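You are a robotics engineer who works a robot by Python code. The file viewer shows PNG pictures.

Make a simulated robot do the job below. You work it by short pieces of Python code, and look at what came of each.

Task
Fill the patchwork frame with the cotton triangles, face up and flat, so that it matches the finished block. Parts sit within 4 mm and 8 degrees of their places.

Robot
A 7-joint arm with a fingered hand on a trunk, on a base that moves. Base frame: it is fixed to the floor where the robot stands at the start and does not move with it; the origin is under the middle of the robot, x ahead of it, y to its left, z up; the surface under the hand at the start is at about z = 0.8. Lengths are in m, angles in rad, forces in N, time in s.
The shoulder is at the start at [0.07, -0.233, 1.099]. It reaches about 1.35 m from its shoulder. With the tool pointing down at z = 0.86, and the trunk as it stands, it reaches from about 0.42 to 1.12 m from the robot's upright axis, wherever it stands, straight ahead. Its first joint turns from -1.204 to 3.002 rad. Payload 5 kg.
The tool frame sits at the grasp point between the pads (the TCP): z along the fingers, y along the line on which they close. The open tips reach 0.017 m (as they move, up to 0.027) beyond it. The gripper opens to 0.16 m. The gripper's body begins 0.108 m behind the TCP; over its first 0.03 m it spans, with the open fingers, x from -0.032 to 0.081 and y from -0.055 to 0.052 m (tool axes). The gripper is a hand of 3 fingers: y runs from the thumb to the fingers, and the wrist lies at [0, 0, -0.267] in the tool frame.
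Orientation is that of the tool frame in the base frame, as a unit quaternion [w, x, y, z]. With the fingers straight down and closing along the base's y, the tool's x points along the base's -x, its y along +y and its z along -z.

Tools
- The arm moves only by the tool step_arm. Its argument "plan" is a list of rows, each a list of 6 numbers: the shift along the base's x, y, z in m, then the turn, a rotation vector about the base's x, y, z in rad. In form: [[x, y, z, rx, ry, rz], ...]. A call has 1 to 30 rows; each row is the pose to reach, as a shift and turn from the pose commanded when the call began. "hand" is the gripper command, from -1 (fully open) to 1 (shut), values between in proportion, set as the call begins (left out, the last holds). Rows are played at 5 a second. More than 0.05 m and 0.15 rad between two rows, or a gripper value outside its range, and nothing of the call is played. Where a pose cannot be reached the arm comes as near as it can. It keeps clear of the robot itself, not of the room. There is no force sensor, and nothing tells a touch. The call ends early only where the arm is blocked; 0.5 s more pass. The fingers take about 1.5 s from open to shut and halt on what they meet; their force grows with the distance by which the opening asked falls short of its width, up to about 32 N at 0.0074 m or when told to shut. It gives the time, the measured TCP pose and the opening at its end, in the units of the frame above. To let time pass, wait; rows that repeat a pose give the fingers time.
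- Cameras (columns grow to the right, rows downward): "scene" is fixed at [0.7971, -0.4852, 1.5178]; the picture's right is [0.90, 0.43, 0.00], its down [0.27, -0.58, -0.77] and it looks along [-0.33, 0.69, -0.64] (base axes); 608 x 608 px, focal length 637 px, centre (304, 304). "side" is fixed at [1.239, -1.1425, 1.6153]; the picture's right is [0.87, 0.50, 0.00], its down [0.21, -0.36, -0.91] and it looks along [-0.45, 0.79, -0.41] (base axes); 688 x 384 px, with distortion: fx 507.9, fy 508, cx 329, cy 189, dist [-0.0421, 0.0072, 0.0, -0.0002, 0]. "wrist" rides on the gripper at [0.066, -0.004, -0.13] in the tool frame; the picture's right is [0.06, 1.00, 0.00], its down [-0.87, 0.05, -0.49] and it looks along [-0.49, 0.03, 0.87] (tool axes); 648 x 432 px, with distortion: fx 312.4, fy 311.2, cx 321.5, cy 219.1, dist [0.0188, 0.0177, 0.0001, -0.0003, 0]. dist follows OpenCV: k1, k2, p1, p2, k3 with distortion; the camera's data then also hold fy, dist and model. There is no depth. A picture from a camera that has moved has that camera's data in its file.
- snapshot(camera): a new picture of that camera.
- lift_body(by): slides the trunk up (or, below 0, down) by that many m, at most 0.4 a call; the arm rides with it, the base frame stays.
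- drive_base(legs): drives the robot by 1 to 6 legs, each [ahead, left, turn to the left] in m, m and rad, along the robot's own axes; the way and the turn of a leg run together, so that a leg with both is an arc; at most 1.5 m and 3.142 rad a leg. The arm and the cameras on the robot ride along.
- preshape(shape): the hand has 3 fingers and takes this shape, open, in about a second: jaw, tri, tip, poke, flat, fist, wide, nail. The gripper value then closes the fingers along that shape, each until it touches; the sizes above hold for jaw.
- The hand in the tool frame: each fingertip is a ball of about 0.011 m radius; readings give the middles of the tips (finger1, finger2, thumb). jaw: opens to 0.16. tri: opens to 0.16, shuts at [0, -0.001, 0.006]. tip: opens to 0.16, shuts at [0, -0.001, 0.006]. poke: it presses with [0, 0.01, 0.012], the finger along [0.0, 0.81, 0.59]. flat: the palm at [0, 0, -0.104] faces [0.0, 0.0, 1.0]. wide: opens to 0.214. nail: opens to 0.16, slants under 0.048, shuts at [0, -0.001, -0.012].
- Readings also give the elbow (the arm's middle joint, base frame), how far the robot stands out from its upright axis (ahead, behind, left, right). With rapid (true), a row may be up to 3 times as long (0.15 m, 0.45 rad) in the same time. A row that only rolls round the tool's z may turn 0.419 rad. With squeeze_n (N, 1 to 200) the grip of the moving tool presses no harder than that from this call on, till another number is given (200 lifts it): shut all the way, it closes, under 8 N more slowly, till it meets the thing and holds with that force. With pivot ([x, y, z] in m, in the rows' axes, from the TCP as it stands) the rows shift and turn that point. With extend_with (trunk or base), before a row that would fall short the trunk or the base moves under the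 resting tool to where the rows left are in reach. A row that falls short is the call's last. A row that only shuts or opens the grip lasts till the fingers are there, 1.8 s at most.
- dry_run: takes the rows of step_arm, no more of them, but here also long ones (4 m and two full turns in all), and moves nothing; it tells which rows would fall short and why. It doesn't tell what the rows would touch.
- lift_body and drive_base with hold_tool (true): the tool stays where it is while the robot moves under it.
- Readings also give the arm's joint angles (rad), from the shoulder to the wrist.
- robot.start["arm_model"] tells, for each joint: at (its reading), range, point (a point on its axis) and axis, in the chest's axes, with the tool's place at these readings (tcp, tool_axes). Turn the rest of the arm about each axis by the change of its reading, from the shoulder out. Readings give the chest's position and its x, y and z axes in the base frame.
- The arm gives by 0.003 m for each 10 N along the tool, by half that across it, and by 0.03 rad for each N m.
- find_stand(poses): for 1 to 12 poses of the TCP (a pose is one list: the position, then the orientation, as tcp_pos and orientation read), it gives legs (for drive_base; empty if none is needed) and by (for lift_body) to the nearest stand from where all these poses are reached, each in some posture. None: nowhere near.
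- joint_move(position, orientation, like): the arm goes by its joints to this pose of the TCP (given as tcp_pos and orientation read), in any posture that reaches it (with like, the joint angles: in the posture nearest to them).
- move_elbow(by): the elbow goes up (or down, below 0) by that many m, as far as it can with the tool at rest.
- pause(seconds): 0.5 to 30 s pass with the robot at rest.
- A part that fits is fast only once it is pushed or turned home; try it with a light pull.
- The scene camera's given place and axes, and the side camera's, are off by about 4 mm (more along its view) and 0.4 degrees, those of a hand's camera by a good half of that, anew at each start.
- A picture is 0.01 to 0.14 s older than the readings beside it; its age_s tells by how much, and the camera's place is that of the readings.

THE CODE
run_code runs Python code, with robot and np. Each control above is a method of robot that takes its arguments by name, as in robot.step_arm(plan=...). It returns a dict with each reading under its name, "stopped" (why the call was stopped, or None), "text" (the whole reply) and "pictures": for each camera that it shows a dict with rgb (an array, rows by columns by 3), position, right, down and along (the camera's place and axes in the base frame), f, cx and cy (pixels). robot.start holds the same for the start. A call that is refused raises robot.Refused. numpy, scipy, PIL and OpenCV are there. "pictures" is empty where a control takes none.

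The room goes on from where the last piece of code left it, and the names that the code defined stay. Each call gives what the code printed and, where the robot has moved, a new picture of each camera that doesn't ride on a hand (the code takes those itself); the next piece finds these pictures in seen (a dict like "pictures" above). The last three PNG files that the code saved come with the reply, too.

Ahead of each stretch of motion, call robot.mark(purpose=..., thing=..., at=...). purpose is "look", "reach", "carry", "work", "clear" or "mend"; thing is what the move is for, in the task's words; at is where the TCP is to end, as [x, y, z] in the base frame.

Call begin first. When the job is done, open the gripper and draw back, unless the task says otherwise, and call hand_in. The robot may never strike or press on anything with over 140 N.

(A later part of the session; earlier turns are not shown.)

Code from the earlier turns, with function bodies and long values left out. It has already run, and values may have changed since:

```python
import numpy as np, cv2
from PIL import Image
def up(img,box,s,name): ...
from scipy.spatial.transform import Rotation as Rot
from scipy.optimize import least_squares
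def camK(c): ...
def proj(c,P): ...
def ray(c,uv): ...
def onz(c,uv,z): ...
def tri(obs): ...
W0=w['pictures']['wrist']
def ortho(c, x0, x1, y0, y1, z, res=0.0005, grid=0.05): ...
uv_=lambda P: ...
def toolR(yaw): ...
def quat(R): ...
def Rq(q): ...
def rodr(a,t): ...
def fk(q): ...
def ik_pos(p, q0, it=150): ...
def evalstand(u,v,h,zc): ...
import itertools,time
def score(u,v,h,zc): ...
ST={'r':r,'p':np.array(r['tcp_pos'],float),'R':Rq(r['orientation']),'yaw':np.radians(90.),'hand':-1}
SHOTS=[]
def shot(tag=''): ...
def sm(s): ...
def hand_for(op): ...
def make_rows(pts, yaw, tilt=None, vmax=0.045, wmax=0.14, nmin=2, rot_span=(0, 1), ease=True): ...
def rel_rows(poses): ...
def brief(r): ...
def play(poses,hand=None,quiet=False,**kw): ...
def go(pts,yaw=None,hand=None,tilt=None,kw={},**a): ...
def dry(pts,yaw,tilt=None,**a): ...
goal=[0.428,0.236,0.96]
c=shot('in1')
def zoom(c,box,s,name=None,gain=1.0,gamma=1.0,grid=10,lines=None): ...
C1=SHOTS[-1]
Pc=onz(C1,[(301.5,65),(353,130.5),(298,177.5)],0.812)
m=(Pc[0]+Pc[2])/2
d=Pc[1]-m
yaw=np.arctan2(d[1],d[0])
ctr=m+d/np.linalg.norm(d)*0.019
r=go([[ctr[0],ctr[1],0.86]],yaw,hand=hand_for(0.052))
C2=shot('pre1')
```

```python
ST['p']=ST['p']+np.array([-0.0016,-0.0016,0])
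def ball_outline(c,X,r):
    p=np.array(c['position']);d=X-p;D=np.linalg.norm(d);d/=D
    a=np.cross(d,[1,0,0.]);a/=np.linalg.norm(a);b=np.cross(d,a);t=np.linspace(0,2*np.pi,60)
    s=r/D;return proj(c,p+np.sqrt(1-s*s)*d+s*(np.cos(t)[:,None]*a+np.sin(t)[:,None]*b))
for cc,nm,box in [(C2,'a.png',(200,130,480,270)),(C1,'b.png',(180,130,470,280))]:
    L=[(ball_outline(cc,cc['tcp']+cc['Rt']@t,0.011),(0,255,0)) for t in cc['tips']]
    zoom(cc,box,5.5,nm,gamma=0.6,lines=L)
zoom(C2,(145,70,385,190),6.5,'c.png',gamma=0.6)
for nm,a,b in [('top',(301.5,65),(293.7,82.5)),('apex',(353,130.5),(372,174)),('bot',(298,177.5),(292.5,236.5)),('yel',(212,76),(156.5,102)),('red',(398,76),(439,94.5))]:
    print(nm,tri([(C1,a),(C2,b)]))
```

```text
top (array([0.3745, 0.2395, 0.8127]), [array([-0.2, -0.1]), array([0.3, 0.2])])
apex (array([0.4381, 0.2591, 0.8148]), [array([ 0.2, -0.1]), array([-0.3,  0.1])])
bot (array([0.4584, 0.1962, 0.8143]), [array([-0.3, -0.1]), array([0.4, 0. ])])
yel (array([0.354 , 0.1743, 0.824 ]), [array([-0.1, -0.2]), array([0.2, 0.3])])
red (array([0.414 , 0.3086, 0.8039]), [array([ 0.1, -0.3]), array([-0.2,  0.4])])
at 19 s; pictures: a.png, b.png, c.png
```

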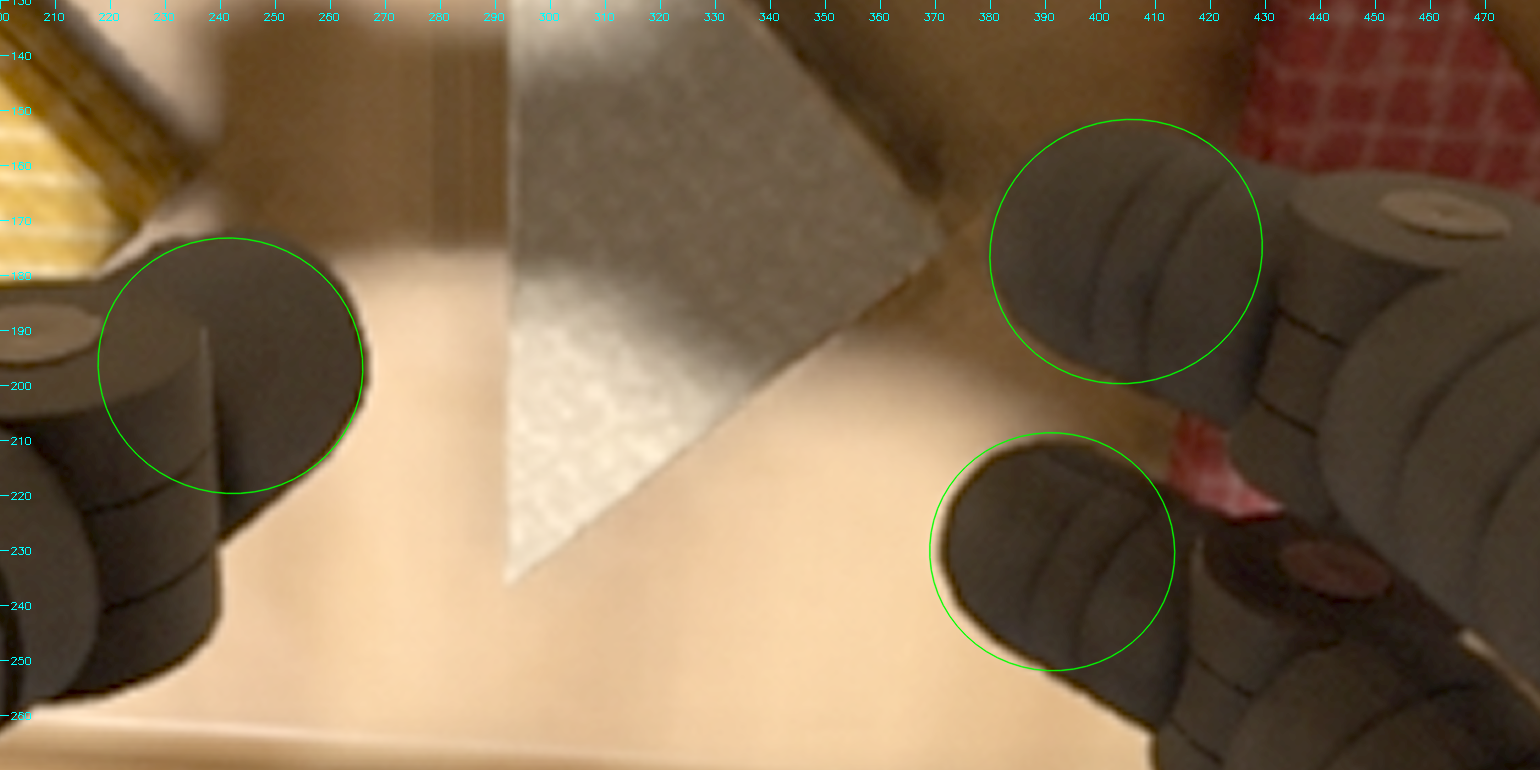

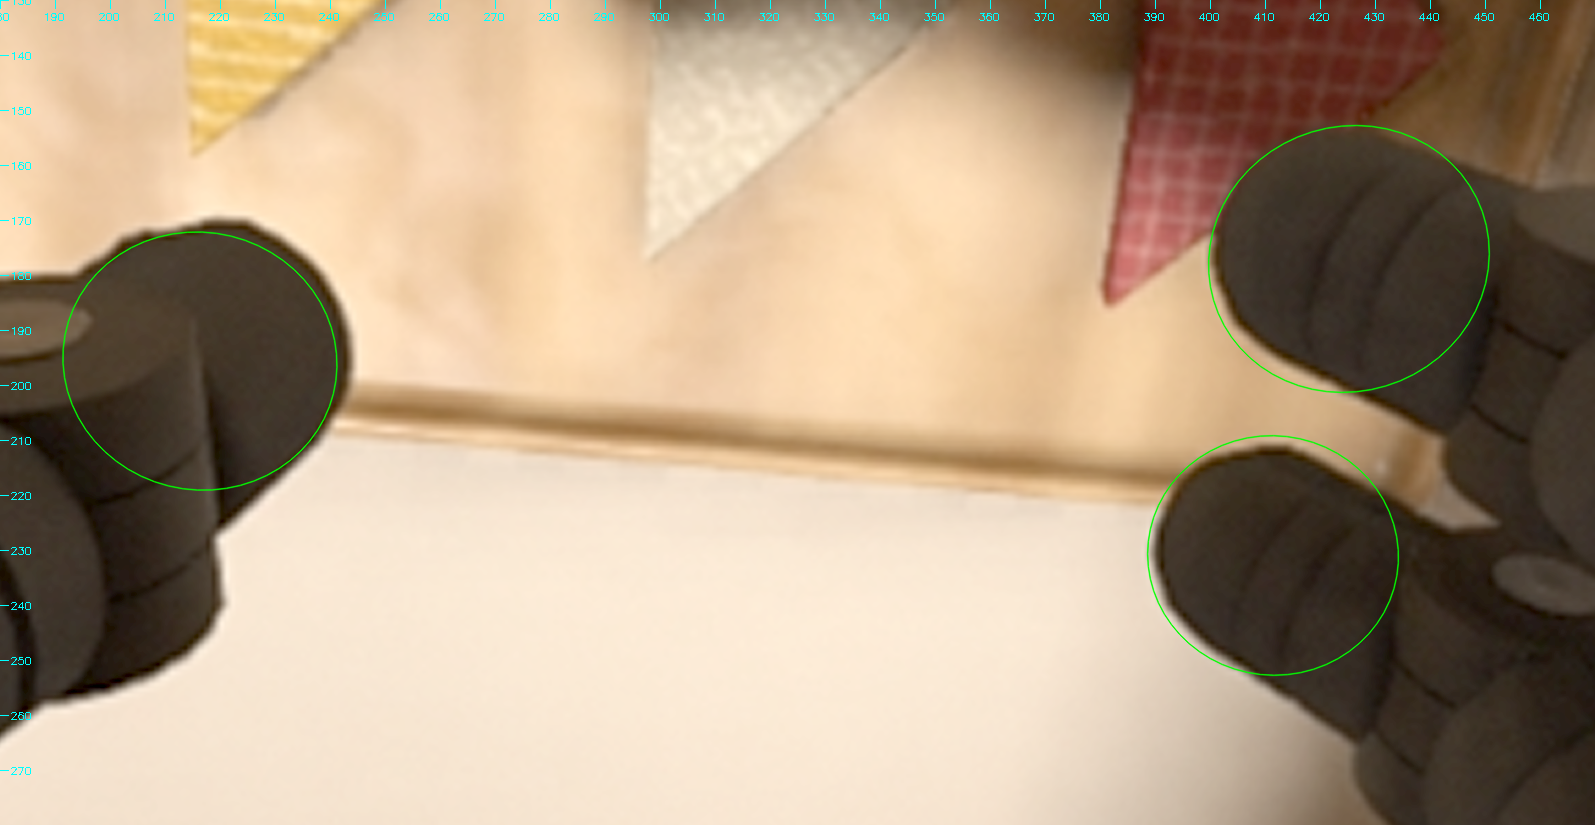

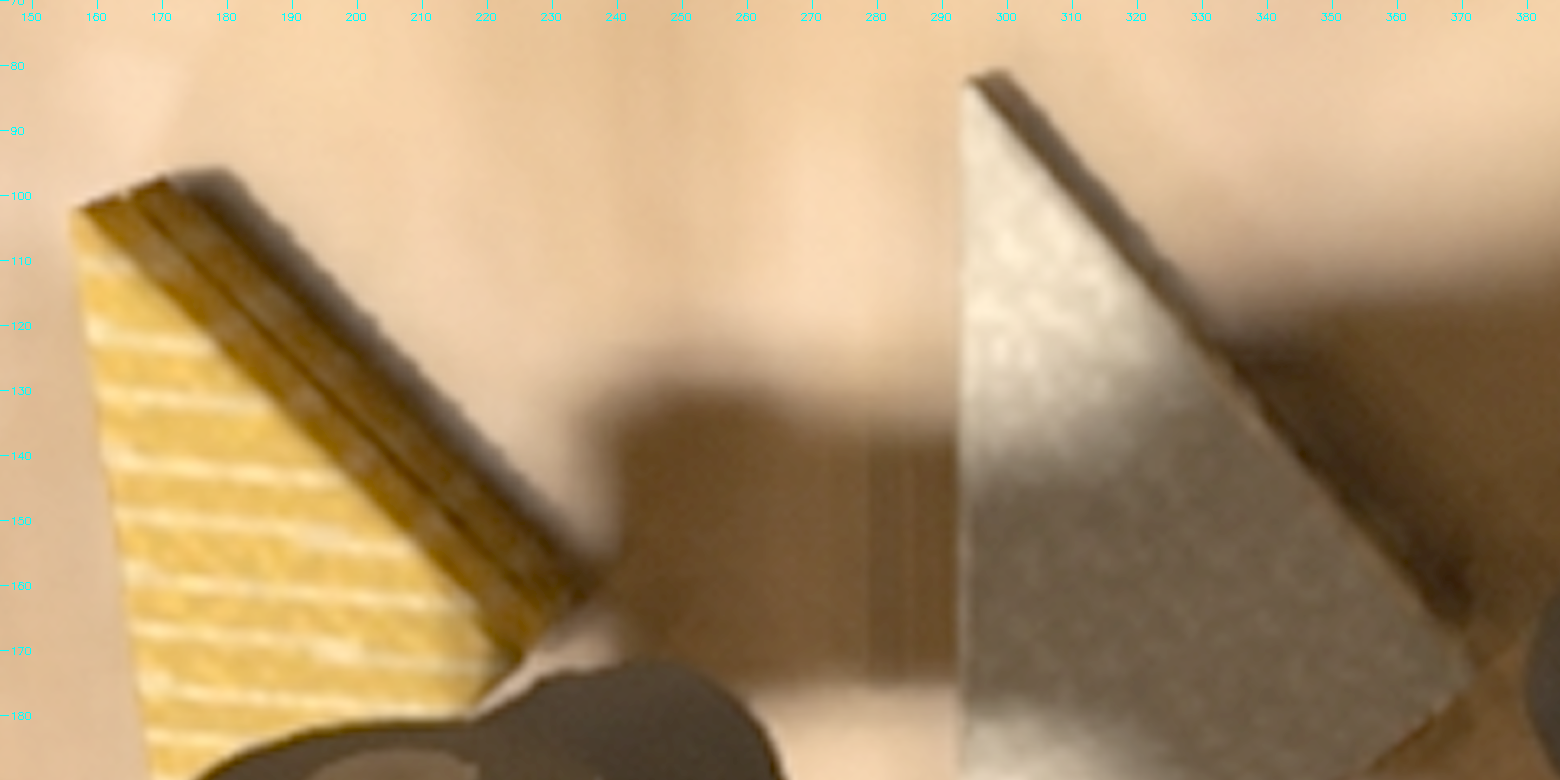

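```python
from scipy.ndimage import map_coordinates
from scipy.optimize import minimize
CAL={'d':np.zeros(6)}   # wrist camera mount correction (camera axes): shift, turn
def cal(c,d=None):
    if 'tips' not in c: return c
    d=CAL['d'] if d is None else d
    R=np.array([c['right'],c['down'],c['along']],float);o=dict(c)
    o['position']=np.array(c['position'])+R.T@d[:3];R2=Rot.from_rotvec(d[3:]).as_matrix().T@R
    o['right'],o['down'],o['along']=R2;return o
def handmask(c):
    m=np.zeros(c['rgb'].shape[:2],np.uint8)
    if 'tips' not in c: return m
    for i,t in enumerate(c['tips']):
        if i<2: ch=[(t,0.0118),(t+[0,0.013,-0.020],0.0165),(np.array([t[0],0.5*t[1]+0.040,-0.045]),0.019),(np.array([t[0],0.045,-0.085]),0.02)]
        else: ch=[(t,0.0133),(t+[0,-0.006,-0.022],0.019),(np.array([t[0],0.5*t[1]-0.036,-0.05]),0.021),(np.array([t[0],-0.045,-0.085]),0.022)]
        for (a,ra),(b,rb) in zip(ch[:-1],ch[1:]):
            o=np.r_[ball_outline(c,c['tcp']+c['Rt']@a,ra),ball_outline(c,c['tcp']+c['Rt']@b,rb)]
            o=o[(np.abs(o)<3000).all(1)]
            if len(o)>3: cv2.fillConvexPoly(m,cv2.convexHull(o.astype(np.int32)),1)
    return m
OPP=np.array([[1/3,1/3,1/3],[1.5,-1.5,0],[0,1.5,-1.5]])
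def prep(c):
    if 'G' not in c:
        I=cv2.GaussianBlur(c['rgb'].astype(np.float32),(0,0),0.7)
        c['G']=np.concatenate([cv2.Sobel(I,cv2.CV_32F,1,0,ksize=3)/8,cv2.Sobel(I,cv2.CV_32F,0,1,ksize=3)/8],2)
        c['M']=cv2.GaussianBlur(c['rgb'].astype(np.float32).mean(2),(0,0),2.5)+12
        m=handmask(c);m[:2]=1;m[-2:]=1;m[:,:2]=1;m[:,-2:]=1;c['mask']=m
    return c
def samp(im,uv):
    sh=uv.shape[:-1];q=uv.reshape(-1,2);h,w_=im.shape[:2]
    x=np.clip(q[:,0],0,w_-1.001);y=np.clip(q[:,1],0,h-1.001);x0=x.astype(int);y0=y.astype(int);fx=x-x0;fy=y-y0
    if im.ndim==3: fx=fx[:,None];fy=fy[:,None]
    o=im[y0,x0]*(1-fx)*(1-fy)+im[y0,x0+1]*fx*(1-fy)+im[y0+1,x0]*(1-fx)*fy+im[y0+1,x0+1]*fx*fy
    return o.reshape(sh+im.shape[2:])
def segresp(c,uv,n):
    # uv (...,k,2) points of short segments, n (...,2) normals -> edge strength, validity
    g=samp(c['G'],uv);gn=(g[...,:3]*n[...,None,0:1]+g[...,3:]*n[...,None,1:2])/samp(c['M'],uv)[...,None]
    v=gn.mean(-2);l=v.mean(-1,keepdims=True);col=samp(c['Mc'],uv).mean(-2) if 'Mc' in c else 1
    s=np.linalg.norm(v@OPP.T,axis=-1);ok=samp(c['mask'],uv).max(-1)<0.01
    return s,ok
DIM={'L':0.0472,'S':0.0328,'T':0.008}
def triv(pose,h):
    # pose: x,y of the hypotenuse's middle (top face), yaw of the apex, z, tilt about hyp, tilt about axis
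    x,y,th,z=pose[:4];a,b=(pose[4],pose[5]) if len(pose)>4 else (0,0)
    R=rodr([0,0,1.],th)@rodr([0,1.,0],-a)@rodr([1.,0,0],b)
    return np.array([[h,0,0],[0,h,0],[0,-h,0]])@R.T+[x,y,z],R[:,2]
def tri_edges(Vx,nz,c,bottom=True):
    E=[];cp=np.array(c['position'])
    for i in range(3):
        A,B=Vx[i],Vx[(i+1)%3];E.append((A,B,1.0))
        out=np.cross(B-A,nz);out/=np.linalg.norm(out);d=cp-(A+B)/2
        if bottom and out@d/np.linalg.norm(d)>0.17: E.append((A-nz*DIM['T'],B-nz*DIM['T'],0.5))
    return E
def edge_pts(c,A,B,seg=0.008,k=5,trim=0.003):
    L=np.linalg.norm(B-A);ns=max(1,int(round((L-2*trim)/seg)));t=(trim+(np.arange(ns*k)+0.5)/(ns*k)*(L-2*trim))/L
    P=(A+(B-A)*t[:,None]).reshape(ns,k,3);uv=proj(c,P);d=uv[:,-1]-uv[:,0];d/=np.linalg.norm(d,axis=1)[:,None]+1e-9
    return P,uv,np.c_[d[:,1],-d[:,0]]
def escore(c,E):
    tot=0
    for A,B,wt in E:
        P,uv,n=edge_pts(c,A,B);s,ok=segresp(c,uv,n);tot+=wt*np.where(ok,np.sqrt(s+0.002),0.17).sum()
    return tot
def grid_fit(c,E,ctr,rng=0.005,step=0.0007,arng=6,astep=1.5):
    # rigid planar search of a set of edges; returns dx,dy,dth (about ctr)
    Ps=[];W=[]
    for A,B,wt in E:
        P,_,_=edge_pts(c,A,B);Ps.append(P);W+=[wt]*len(P)
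    P=np.concatenate(Ps);W=np.array(W);g=np.arange(-rng,rng+1e-9,step);DX=np.stack(np.meshgrid(g,g,[0.]),-1).reshape(-1,3);best=(-1,)
    for a in np.radians(np.arange(-arng,arng+1e-9,astep)):
        Q=(P-ctr)@rodr([0,0,1.],a).T+ctr;uv=proj(c,Q[None]+DX[:,None,None,:]);d=uv[:,:,-1]-uv[:,:,0];d/=np.linalg.norm(d,axis=-1)[...,None]+1e-9
        s,ok=segresp(c,uv,np.stack([d[...,1],-d[...,0]],-1));sc_=(np.where(ok,np.sqrt(s+0.002),0.17)*W).sum(1);i=sc_.argmax()
        if sc_[i]>best[0]: best=(sc_[i],DX[i],a)
    return best
def find_edge(c,A,B,rng=1.5,seg=0.008,thr=0.015,trim=0.003):
    # sub-pixel edge points near the projected segment: list of (t along AB, uv, strength)
    P,uv,n=edge_pts(c,A,B,seg,7,trim);o=np.arange(-rng-0.25,rng+0.26,0.25)
    s,ok=segresp(c,uv[None]+o[:,None,None,None]*n[None,:,None,:],np.broadcast_to(n,(len(o),)+n.shape));out=[]
    for j in range(len(P)):
        if not ok[:,j].all(): continue
        f=s[:,j];pk=[i for i in range(1,len(o)-1) if f[i]>=f[i-1] and f[i]>f[i+1] and f[i]>thr]
        if not pk: continue
        i=max(pk,key=lambda i:f[i]*np.exp(-0.5*(o[i]/(rng*1.2))**2))
        lo,hi=max(0,i-3),min(len(o),i+4);pp=np.polyfit(o[lo:hi],f[lo:hi],2);x=-pp[1]/(2*pp[0]) if pp[0]<0 else o[i]
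        x=np.clip(x,o[i]-0.5,o[i]+0.5)
        out.append((np.linalg.norm(P[j].mean(0)-A)/np.linalg.norm(B-A),uv[j,3]+x*n[j],f[i]))
    return out
def edge_res(c,A,B,obs):
    if not obs: return np.zeros(0)
    t=np.array([o[0] for o in obs]);q=np.array([o[1] for o in obs]);P=A+(B-A)*t[:,None];d=(B-A)/np.linalg.norm(B-A)*0.001
    a=proj(c,P);b=proj(c,P+d)-a;b/=np.linalg.norm(b,axis=1)[:,None];return (q-a)[:,0]*b[:,1]-(q-a)[:,1]*b[:,0]
def fit_piece(c,pose,h,free=(0,1,2),rng=0.005,arng=6,bottom=True,prior=None):
    c=cal(prep(c));pose=np.r_[pose,np.zeros(6-len(pose))].astype(float)
    if rng>0:
        Vx,nz=triv(pose,h);ctr=Vx.mean(0);_,dx,a=grid_fit(c,tri_edges(Vx,nz,c,bottom),ctr,rng,0.0007,arng)
        m=rodr([0,0,1.],a)@(pose[[0,1,3]]-ctr)+ctr+dx;pose[:2]=m[:2];pose[2]+=a
    free=list(free);p0=pose.copy();sig=np.array([0.004,0.004,0.1,0.004,0.1,0.1]) if prior is None else np.array(prior)
    for rg in (2.0,1.3,1.0):
        Vx,nz=triv(pose,h);obs=[find_edge(c,Vx[i],Vx[(i+1)%3],rg) for i in range(3)]
        def f(x):
            p=pose.copy();p[free]=x;Vx,_=triv(p,h)
            return np.r_[np.concatenate([edge_res(c,Vx[i],Vx[(i+1)%3],obs[i]) for i in range(3)]),0.3*(x-p0[free])/sig[free]]
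        s=least_squares(f,pose[free],loss='soft_l1',f_scale=0.3,x_scale=sig[free]);pose[free]=s.x
    rs=s.fun[:-len(free)];Vx,_=triv(pose,h)
    return pose,dict(n=[len(o) for o in obs],rms=round(float(np.sqrt(np.mean(rs**2))),2) if len(rs) else 9,mean=[round(float(np.mean(edge_res(c,Vx[i],Vx[(i+1)%3],obs[i]))),2) if obs[i] else None for i in range(3)],obs=obs)
def outline(c,Vx,col=(0,255,0)):
    t=np.linspace(0,1,8)[:,None];n=len(Vx)
    return (proj(cal(c),np.concatenate([Vx[i]+(Vx[(i+1)%n]-Vx[i])*t for i in range(n)])),col)
def pp(p): return '[%.4f %.4f %.1f deg z %.4f tilt %.1f %.1f]'%(p[0],p[1],np.degrees(p[2]),p[3],np.degrees(p[4]),np.degrees(p[5]))
t0=time.time()
for cc in (C1,C2):
    p,inf=fit_piece(cc,[0.417,0.2177,np.radians(62),0.814],DIM['L'],free=(0,1,2,3));print(pp(p),inf['n'],inf['rms'],inf['mean'])
print(time.time()-t0)
cc=dict(C2);im=C2['rgb'].copy();im[C2['mask']>0,2]=120;cc['rgb']=im
zoom(cc,(0,0,648,432),2,'a.png',gamma=0.6,grid=50,lines=[outline(C2,triv(p,DIM['L'])[0])])
```

```text
[0.4164 0.2176 62.6 deg z 0.8141 tilt 0.0 0.0] [8, 11, 8] 0.37 [-0.05, 0.02, -0.09]
[0.4153 0.2181 62.6 deg z 0.8166 tilt 0.0 0.0] [8, 11, 7] 0.33 [0.01, -0.04, -0.04]
0.9376943111419678
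at 19 s; pictures: a.png
```

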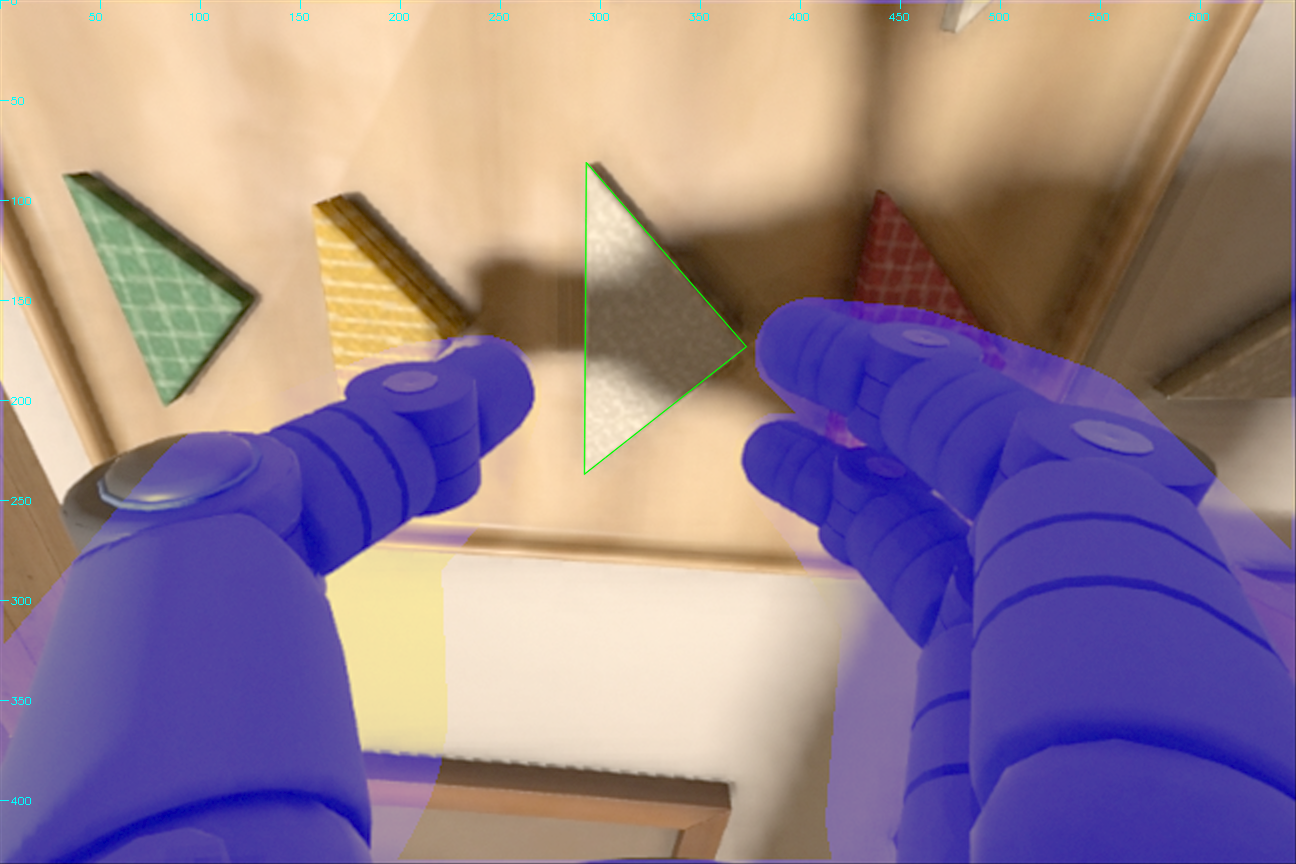

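```python
def handmask(c):
    m=np.zeros(c['rgb'].shape[:2],np.uint8)
    if 'tips' not in c: return m
    for i,t in enumerate(c['tips']):
        if i<2: ch=[(t,0.0118),(t+[0,0.013,-0.020],0.0152),(np.array([t[0],0.5*t[1]+0.044,-0.045]),0.0175),(np.array([t[0],0.2*t[1]+0.040,-0.085]),0.017)]
        else: ch=[(t,0.0133),(t+[0,-0.008,-0.022],0.019),(np.array([t[0],0.5*t[1]-0.044,-0.048]),0.021),(np.array([t[0],0.2*t[1]-0.046,-0.085]),0.02)]
        for (a,ra),(b,rb) in zip(ch[:-1],ch[1:]):
            o=np.r_[ball_outline(c,c['tcp']+c['Rt']@a,ra),ball_outline(c,c['tcp']+c['Rt']@b,rb)]
            o=o[(np.abs(o)<3000).all(1)]
            if len(o)>3: cv2.fillConvexPoly(m,cv2.convexHull(o.astype(np.int32)),1)
    return m
W0=dict(W0);W0.update(tcp=np.array(robot.start['tcp_pos']),Rt=Rq(robot.start['orientation']),tips=np.array(robot.start['fingertips']),tag='w0')
for cc in SHOTS: cc.pop('G',None)
def sq(fr,a,z):
    R=rodr([0,0,1.],fr[2]);return np.array([[-a,-a,0],[a,-a,0],[a,a,0],[-a,a,0]])@R.T+[fr[0],fr[1],z]
for cc in (W0,SHOTS[0]):
    print(onz(cc,[(134,92),(277.5,184.5),(214.5,273)] if cc is W0 else [(136,89),(279.5,182),(215.5,271.5)],0.812))
print(onz(C1,[(164,314.5),(331,332)],0.812))
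zoom(C1,(130,280,380,432),6,'a.png',gamma=0.6)
zoom(SHOTS[0],(70,50,320,300),5,'b.png',gamma=0.6)
```

```text
[[ 0.5548 -0.0337  0.812 ]
 [ 0.6677  0.1422  0.812 ]
 [ 0.8382  0.0345  0.812 ]]
[[ 0.555  -0.0327  0.812 ]
 [ 0.6675  0.1423  0.812 ]
 [ 0.839   0.0335  0.812 ]]
[[ 0.5563 -0.0306  0.812 ]
 [ 0.6669  0.1432  0.812 ]]
at 19 s; pictures: a.png, b.png
```

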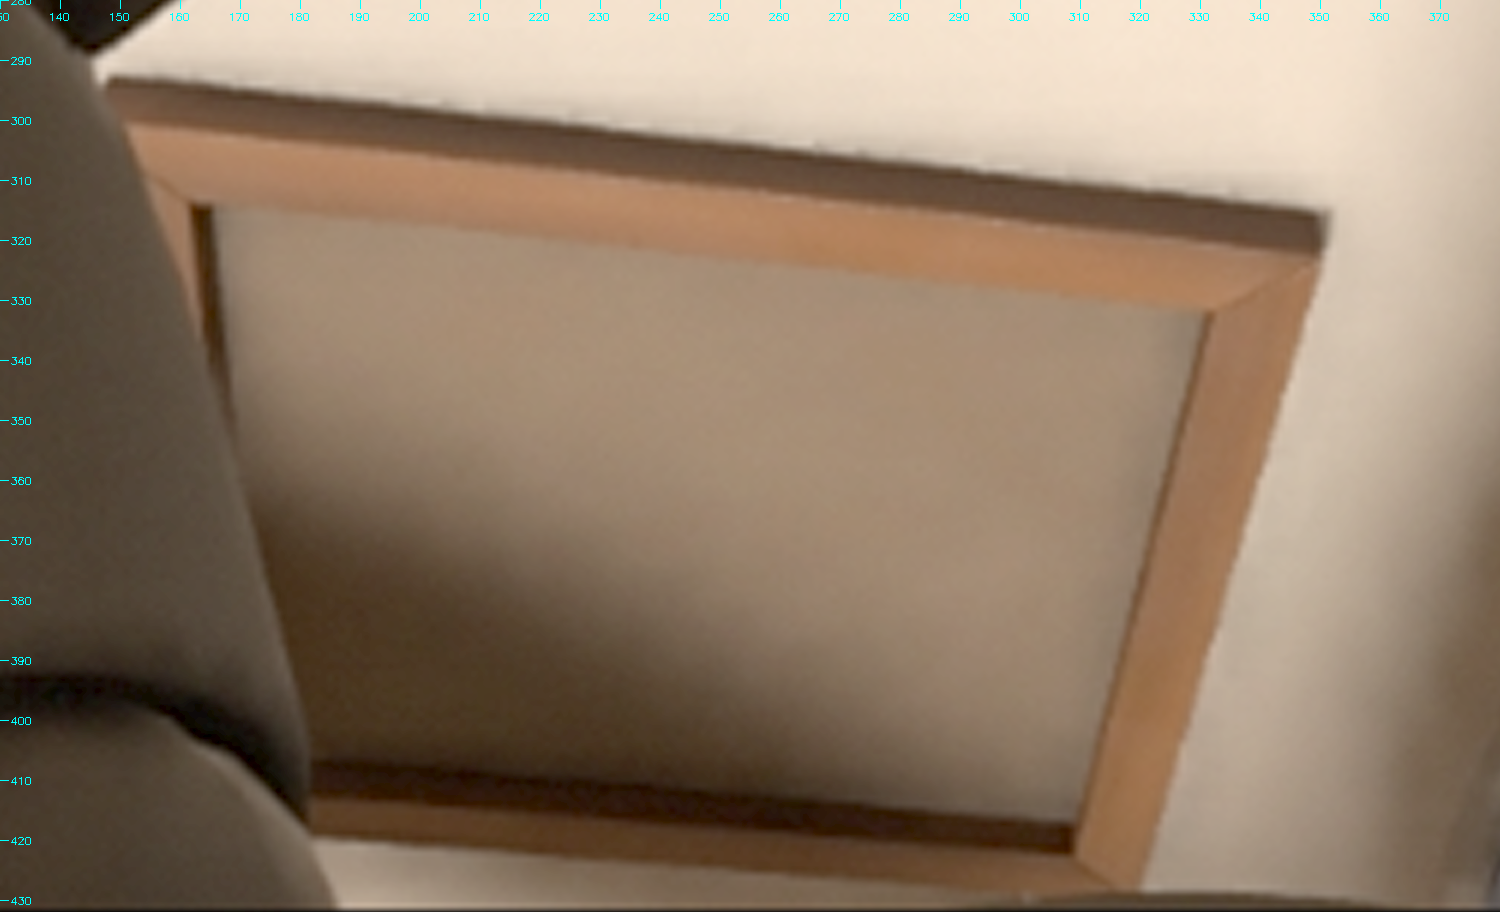

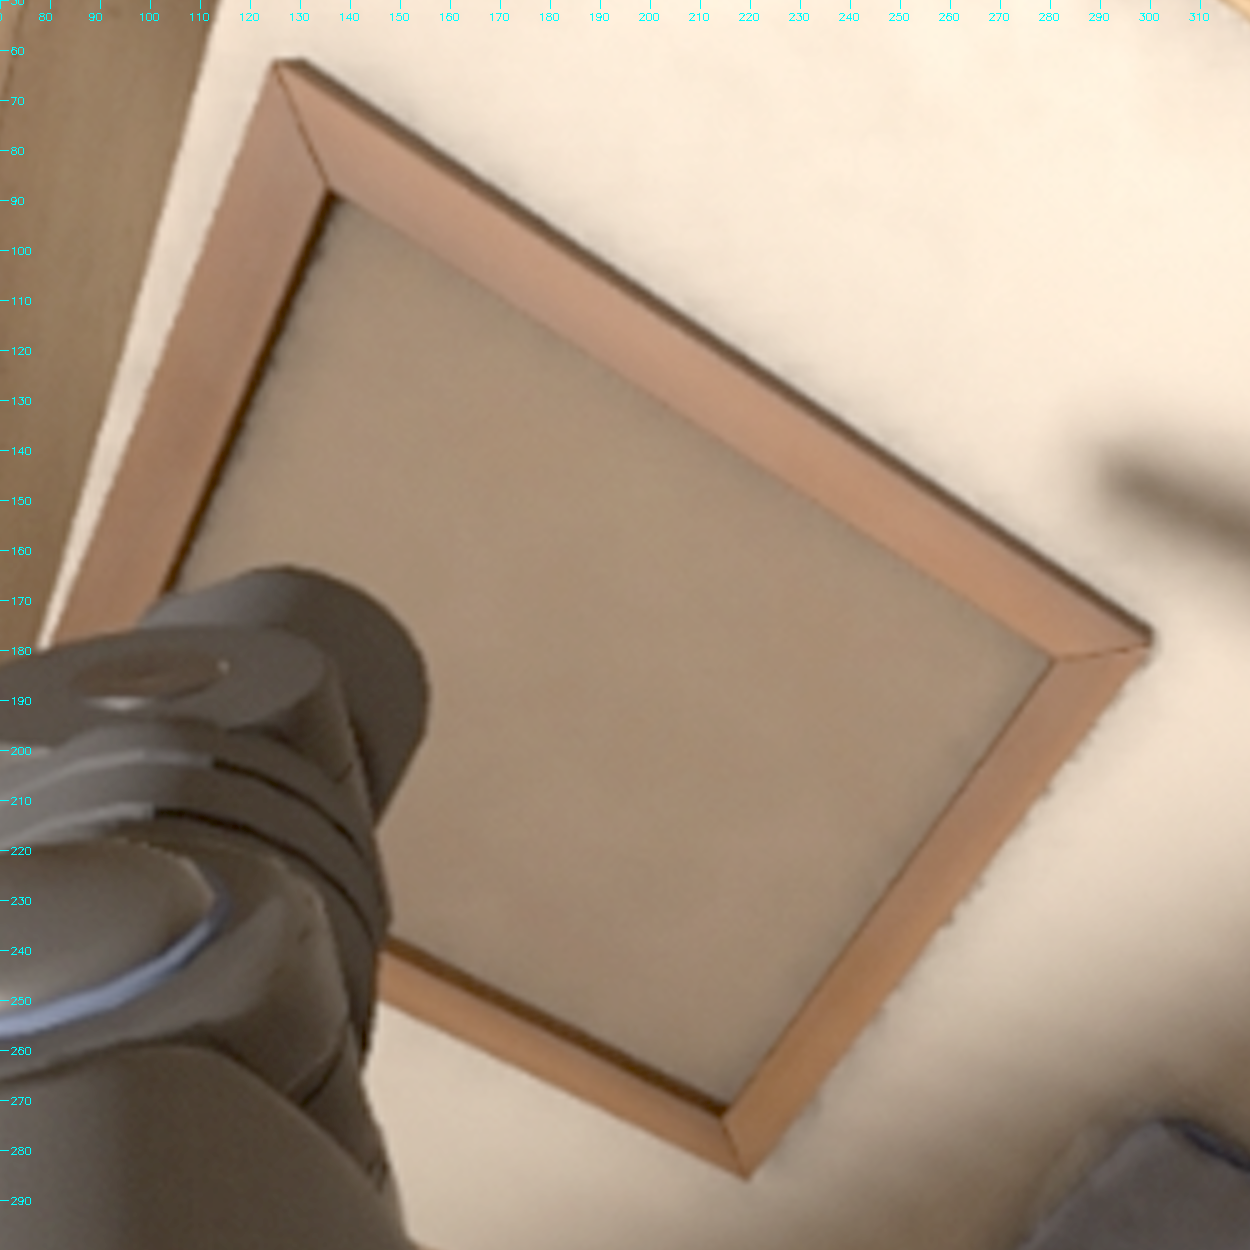

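```python
Wb=SHOTS[0]
obsF=[(Wb,'i',0,(135.6,87.6)),(Wb,'i',3,(281,182)),(Wb,'i',2,(214.6,274)),(Wb,'o',0,(125,62.4)),(Wb,'o',3,(300.4,179)),(Wb,'o',2,(219.4,285.8)),
      (C1,'i',0,(161.7,313.5)),(C1,'i',3,(332.3,332)),(C1,'i',2,(309,422.3)),(C1,'o',3,(350.3,323)),
      (C1,'ib',2,(309.3,417.2)),(C1,'ob',3,(350.3,315.5)),(Wb,'ob',0,(130,61.6))]
def f(x):
    o=[]
    for c,k,i,uv in obsF:
        a=x[3]+(x[5] if k[0]=='o' else 0);z=x[4]-({'ib':x[6],'ob':x[7]}.get(k,0))
        o+=list(proj(c,sq(x,a,z)[i])-uv)
    return np.array(o)
s=least_squares(f,[0.697,0.0,np.radians(-32.5),0.104,0.812,0.02,0.008,0.012]);print(s.x,np.degrees(s.x[2]),np.round(s.fun,1))
FR=dict(x=s.x[0],y=s.x[1],th=s.x[2],a=s.x[3],z=s.x[4],w=s.x[5],d=s.x[6],H=s.x[7])
def frame_edges(F,c,outer=True):
    fr=[F['x'],F['y'],F['th']];E=[];cp=np.array(c['position'])
    for a,sgn,dz in [(F['a'],-1,F['d'])]+([(F['a']+F['w'],1,F['H'])] if outer else []):
        Q=sq(fr,a,F['z'])
        for i in range(4):
            A,B=Q[i],Q[(i+1)%4];E.append((A,B,1.0));n=np.cross(B-A,[0,0,1.]);n*=sgn/np.linalg.norm(n);d=cp-(A+B)/2
            if n@d/np.linalg.norm(d)>0.3: E.append((A-[0,0,dz],B-[0,0,dz],0.5))
    return E
PP={}
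for k,cc,p,sz in [('gS',C1,[0.352,0.098,np.radians(62),0.814],'S'),('yS',C1,[0.381,0.158,np.radians(56),0.822],'S'),('cL',C1,[0.4164,0.2176,np.radians(62.6),0.814],'L'),('rL',C1,[0.456,0.287,np.radians(64),0.814],'L')]:
    p,inf=fit_piece(cc,p,DIM[sz],rng=0.009,arng=9);PP[k]=p;print(k,pp(p),inf['n'],inf['rms'],inf['mean'])
    p2,inf=fit_piece(C2,p,DIM[sz],rng=0.002,arng=2);print(k,pp(p2),inf['n'],inf['rms'],inf['mean'])
zoom(C1,(120,50,460,200),4.5,'a.png',gamma=0.7,lines=[outline(C1,triv(p,DIM[k[1]])[0]) for k,p in PP.items()])
```

```text
[ 0.699  -0.0005 -0.5696  0.1052  0.812   0.0197  0.0084  0.0115] -32.63722382287889 [ 0.4  0.2  0.2 -0.1 -0.1 -0.2 -0.1 -0.1 -0.2  0.1  0.2  0.3 -0.2 -0.  -0.1 -0.3 -0.1  0.5  0.3 -0.3 -0.2 -0.  -0.5  0.1  0.1  0.2]
gS [0.3531 0.1033 64.7 deg z 0.8140 tilt 0.0 0.0] [5, 7, 5] 0.29 [-0.3, -0.29, -0.25]
gS [0.3535 0.1024 64.7 deg z 0.8140 tilt 0.0 0.0] [2, 7, 5] 0.71 [-1.85, -0.12, -0.11]
yS [0.3821 0.1567 59.3 deg z 0.8220 tilt 0.0 0.0] [5, 7, 5] 0.51 [-0.51, -0.49, -0.48]
yS [0.3809 0.1563 58.9 deg z 0.8220 tilt 0.0 0.0] [5, 4, 0] 0.06 [0.0, -0.0, None]
cL [0.4164 0.2176 62.7 deg z 0.8140 tilt 0.0 0.0] [8, 11, 7] 0.28 [-0.03, 0.04, 0.01]
cL [0.4158 0.2178 62.7 deg z 0.8140 tilt 0.0 0.0] [8, 11, 5] 0.46 [-0.2, -0.32, -0.66]
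rL [0.4533 0.2860 63.2 deg z 0.8140 tilt 0.0 0.0] [8, 11, 0] 0.24 [-0.0, 0.03, None]
rL [0.4514 0.2857 63.5 deg z 0.8140 tilt 0.0 0.0] [7, 3, 0] 0.13 [-0.01, 0.01, None]
at 19 s; pictures: a.png
```

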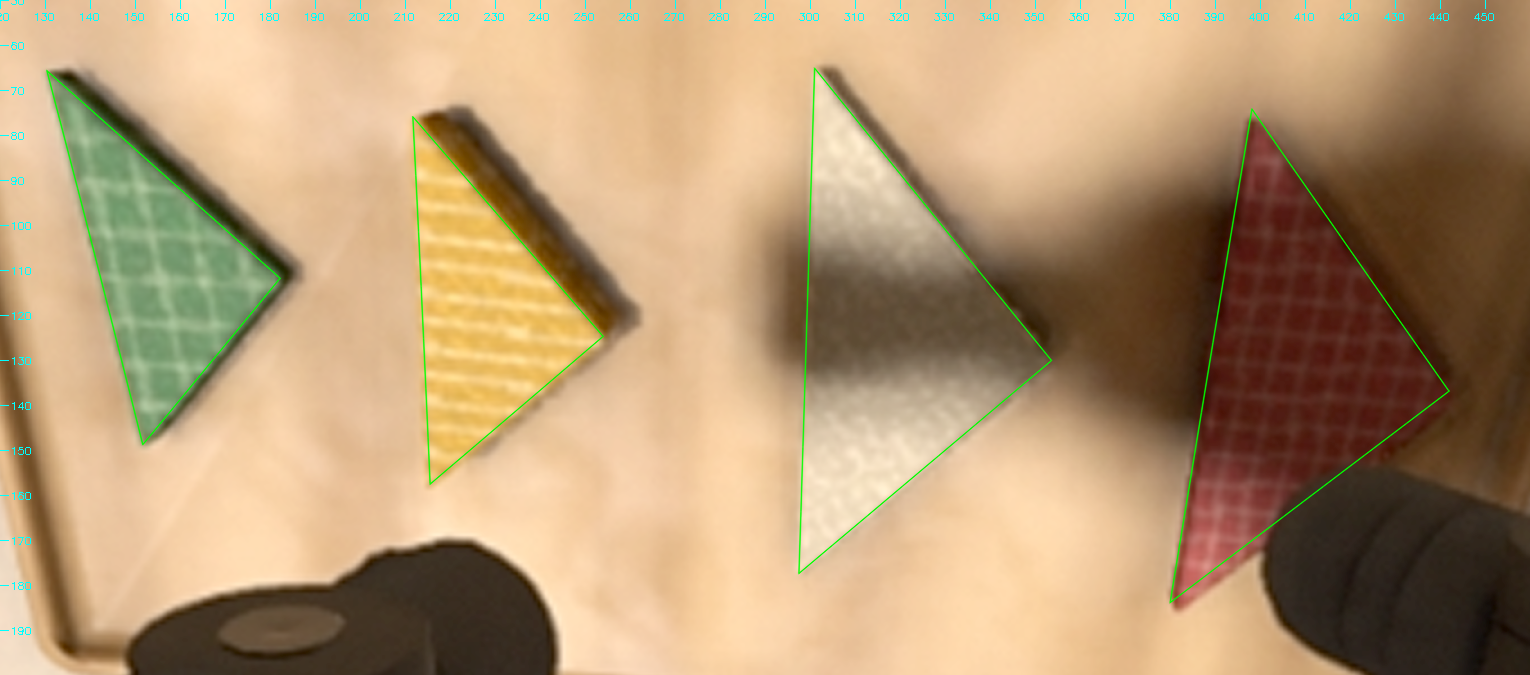

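```python
def bundle(views,objs,par,sig,vs=(0.0004,0.0012),iters=(2.0,1.3,1.0),calfree=True,verbose=True):
    # objs: list of (name, fn(par,cam)->edges, view indices); par: dict of start values; sig: prior widths of the free ones
    names=list(sig);x0=np.r_[[par[n] for n in names],CAL['d'],np.zeros(6*len(views))];nn=len(names)
    sg=np.r_[[sig[n] for n in names],np.array([0.002]*3+[0.004]*3)*(1 if calfree else 1e-3),np.tile([vs[0]]*3+[vs[1]]*3,len(views))]
    xp=x0.copy()
    if calfree: xp[nn:nn+6]=0
    x=x0.copy();views=[prep(v) for v in views]
    def unpack(x):
        P=dict(par);P.update(zip(names,x[:nn]));return P,[cal(v,x[nn:nn+6]+x[nn+6+6*i:nn+12+6*i]) for i,v in enumerate(views)]
    for rg in iters:
        P,cs=unpack(x);OB=[];cref=cs
        for nm,fn,vi in objs:
            for i in vi:
                for j,(A,B,wt) in enumerate(fn(P,cref[i])):
                    o=find_edge(cs[i],A,B,rg)
                    if o: OB.append((nm,fn,i,j,o,wt))
        def f(x):
            P,cs=unpack(x);cache={};R_=[]
            for nm,fn,i,j,o,wt in OB:
                if (nm,i) not in cache: cache[nm,i]=fn(P,cref[i])
                E=cache[nm,i]
                if j>=len(E): R_.append(np.zeros(len(o)));continue
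                rr=edge_res(cs[i],E[j][0],E[j][1],o)/0.35;rr=np.sign(rr)*np.sqrt(2*(np.sqrt(1+rr**2)-1));R_.append(wt*rr*np.sqrt(min(1,6/len(o))))
            return np.r_[np.concatenate(R_),(x-xp)/sg]
        s=least_squares(f,x,x_scale=sg,max_nfev=8);x=s.x
    cov=np.linalg.inv(s.jac.T@s.jac);sd=np.sqrt(np.diag(cov));P,cs=unpack(x)
    if verbose:
        print(' '.join('%s=%.4f(%.4f)'%(n,x[i],sd[i]) for i,n in enumerate(names) if verbose==2 or '.' not in n))
        print('cal',np.round(x[nn:nn+6]*1e3,2),np.round(sd[nn:nn+6]*1e3,2),'rms',np.sqrt(np.mean(s.fun[:-len(x)]**2)))
        print('views',np.round(x[nn+6:].reshape(-1,6)*1e3,1))
    return P,x[nn:nn+6],cs
def pobj(k,sz,zfun):
    def fn(P,c):
        Vx,nz=triv([P[k+'.x'],P[k+'.y'],P[k+'.th'],zfun(P)],P[sz]);T0=DIM['T'];DIM['T']=P['T'];E=tri_edges(Vx,nz,c);DIM['T']=T0;return E
    return fn
fobj=lambda P,c:frame_edges({k:P['F'+k] for k in FR},c)
par={'L':0.048,'S':0.0336,'T':0.008,'ztray':0.813};sig={'L':0.002,'S':0.002,'T':0.002,'ztray':0.005}
for k in FR: par['F'+k]=FR[k];sig['F'+k]=0.02 if k=='th' else 0.004
for k,p in PP.items():
    for j,n in enumerate(['x','y','th']): par[k+'.'+n]=p[j];sig[k+'.'+n]=0.05 if j==2 else 0.004
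par['rL.x']+=0.0005
objs=[('F',fobj,[0,1,2]),('cL',pobj('cL','L',lambda P:P['ztray']),[2,3]),('gS',pobj('gS','S',lambda P:P['ztray']),[2,3]),('yS',pobj('yS','S',lambda P:P['ztray']+P['T']),[2,3]),('rL',pobj('rL','L',lambda P:P['ztray']),[0,1,2,3])]
t0=time.time();P,d,cs=bundle([W0,Wb,C1,C2],objs,par,sig,verbose=2);print(time.time()-t0)
```

```text
L=0.0493(0.0002) S=0.0340(0.0002) T=0.0101(0.0003) ztray=0.8098(0.0019) Fx=0.6991(0.0015) Fy=-0.0012(0.0014) Fth=-0.5683(0.0032) Fa=0.1059(0.0003) Fz=0.8132(0.0018) Fw=0.0195(0.0001) Fd=0.0086(0.0004) FH=0.0125(0.0004) gS.x=0.3519(0.0013) gS.y=0.0994(0.0013) gS.th=1.1287(0.0049) yS.x=0.3814(0.0011) yS.y=0.1546(0.0012) yS.th=1.0317(0.0058) cL.x=0.4168(0.0010) cL.y=0.2160(0.0010) cL.th=1.0897(0.0039) rL.x=0.4545(0.0010) rL.y=0.2856(0.0010) rL.th=1.1085(0.0040)
cal [ 0.07 -0.67 -0.64 -2.2  -2.02 -1.1 ] [1.07 1.25 1.58 1.09 2.24 2.72] rms 0.4149994461525061
views [[ 0.1 -0.   0.2 -0.6  0.3 -0.1]
 [-0.2 -0.1  0.3  0.5  0.5 -1.7]
 [ 0.   0.2 -0.9  0.4 -0.1 -0.7]
 [ 0.1 -0.1  0.3 -0.4 -0.9  2.4]]
44.4621479511261
at 19 s; pictures: none, as the robot has not moved
```

```python
def dirv(a): return np.array([np.cos(a),np.sin(a),0.])
DIM.update(L=0.0484,S=0.0338)
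p,inf=fit_piece(C2,[0.4163,0.217,np.radians(62.6),0.812],DIM['L'],rng=0.002,arng=2);print(pp(p),inf['mean'])
g=np.array([p[0],p[1],0.8222])+dirv(p[2])*(DIM['L']/2-0.0054)
r=go([g],p[2],vmax=0.02);print(r['fingertips'])
C3=shot('down1')
r=go([g],hand=1,nmin=1,kw=dict(squeeze_n=4));print(r['fingertips'])
C4=shot('shut1')
zoom(C3,(200,70,470,290),4.5,'a.png',gamma=0.6);zoom(C4,(200,70,470,290),4.5,'b.png',gamma=0.6)
```

```text
[0.4166 0.2170 62.6 deg z 0.8120 tilt 0.0 0.0] [-0.02, -0.07, -0.13]
t 19.7 tcp [0.4247, 0.2338, 0.824] err mm [-0.6  0.1  1.8] mrad [ 0.  0. -4.] open 0.0528 q [ 1.65  0.82 -2.09  2.03 -1.13 -0.16  2.89] elb [0.63 0.31 1.37] 
[[0.0153, 0.0371, 0.006], [-0.0144, 0.0361, 0.0062], [0.0004, -0.0378, 0.0052]]
t 20.8 tcp [0.4249, 0.2338, 0.8244] err mm [-0.4  0.1  2.2] mrad [-2.  0. -4.] open 0.0324 q [ 1.65  0.82 -2.09  2.03 -1.13 -0.16  2.89] elb [0.63 0.31 1.37] 
[[0.0148, 0.0262, 0.0063], [-0.0142, 0.0278, 0.007], [-0.0003, -0.029, 0.0057]]
at 21 s; pictures: scene, side, a.png, b.png
```

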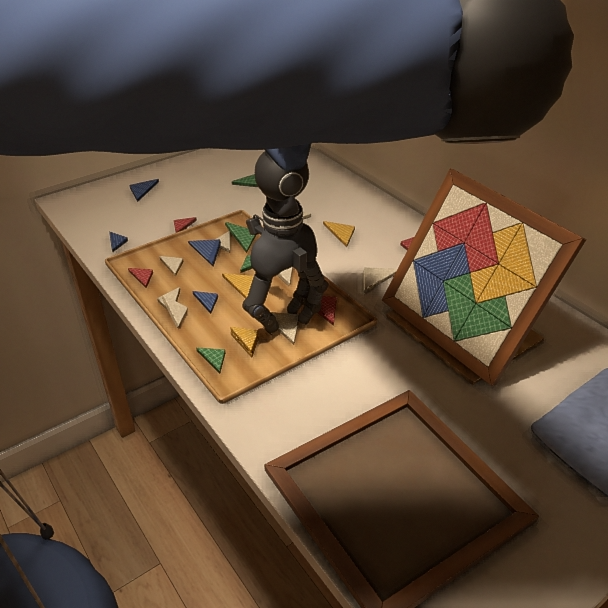

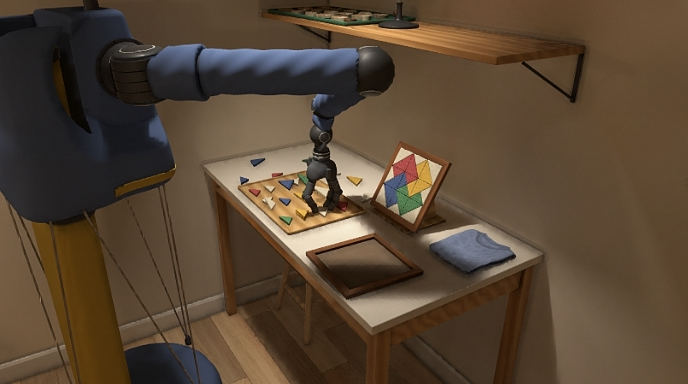

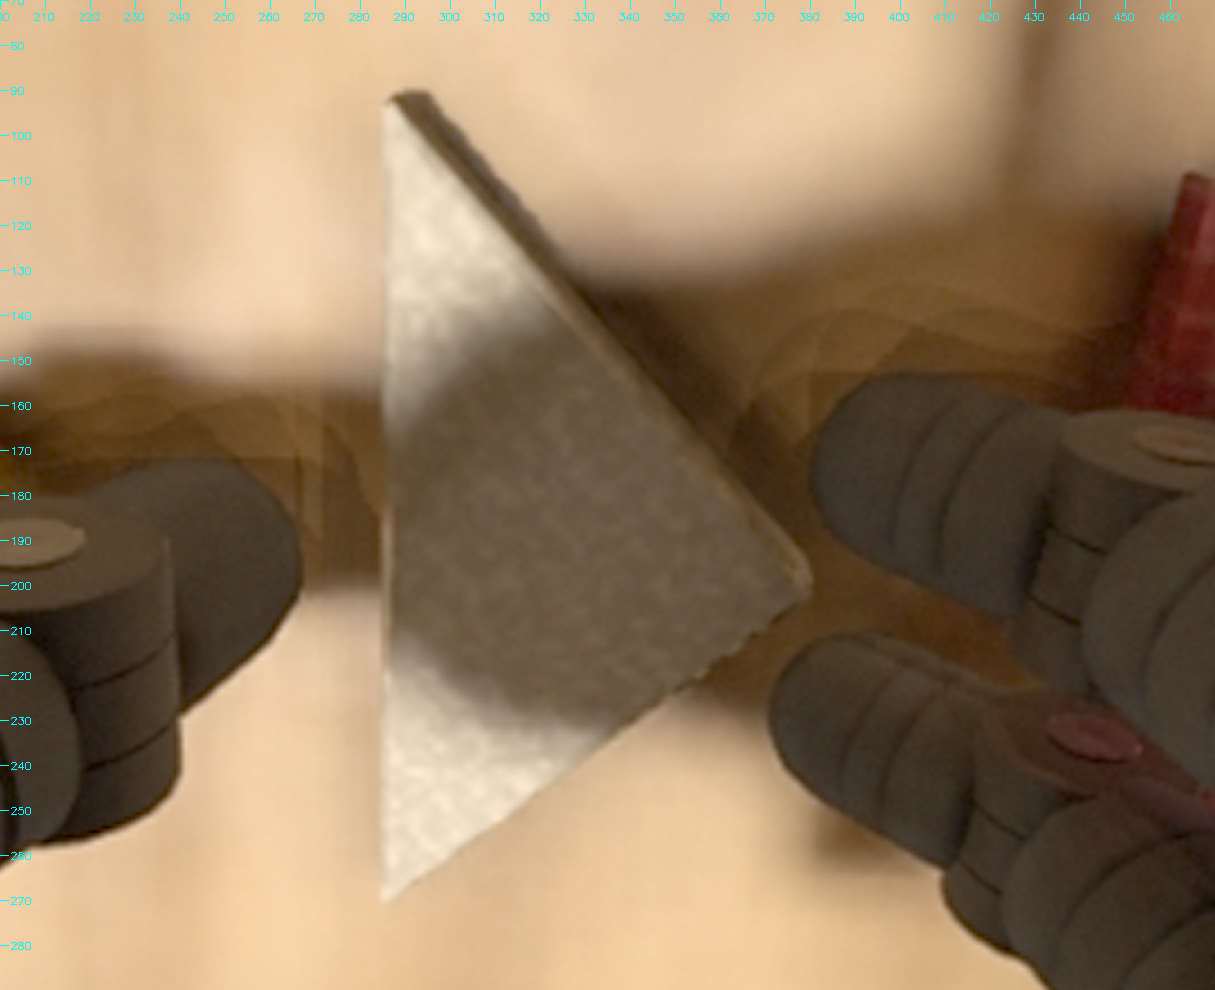

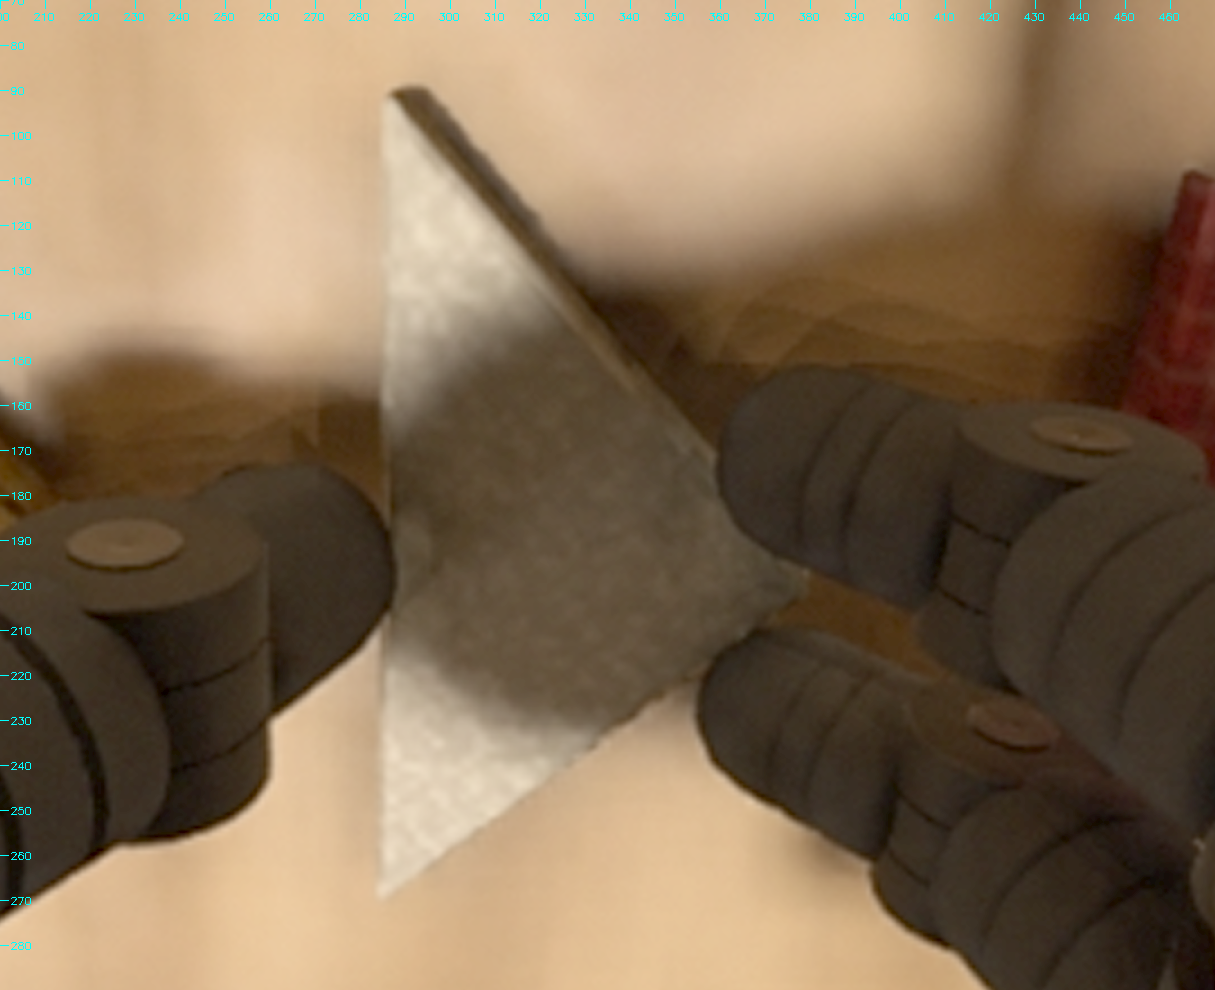

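```python
for cc in (C3,C4):
    p,inf=fit_piece(cc,[0.4166,0.217,np.radians(62.6),0.812],DIM['L'],free=(0,1,2,3),rng=0.002,arng=2,bottom=False);print(pp(p),inf['n'],inf['rms'],inf['mean'])
robot.mark(purpose='carry',thing='large cream triangle',at=[0.57,-0.03,0.825])
r=go([ST['p']+[0,0,0.035]],vmax=0.012);print(r['fingertips'])
C5=shot('lift1')
zoom(C5,(200,70,470,290),4.5,'a.png',gamma=0.6)
```

```text
[0.4149 0.2176 62.6 deg z 0.8134 tilt 0.0 0.0] [5, 11, 8] 0.41 [-0.03, 0.09, -0.0]
[0.4160 0.2167 62.5 deg z 0.8110 tilt 0.0 0.0] [3, 7, 5] 0.34 [0.01, -0.01, -0.06]
t 22.1 tcp [0.4254, 0.2335, 0.8582] err mm [ 0.1 -0.2  1. ] mrad [ 0.  0. -4.] open 0.0325 q [ 1.7   0.83 -2.08  2.06 -1.17 -0.11  2.92] elb [0.64 0.31 1.39] 
[[0.0151, 0.0272, 0.0056], [-0.0149, 0.028, 0.0063], [0.0, -0.0274, 0.0053]]
at 22 s; pictures: scene, side, a.png
```

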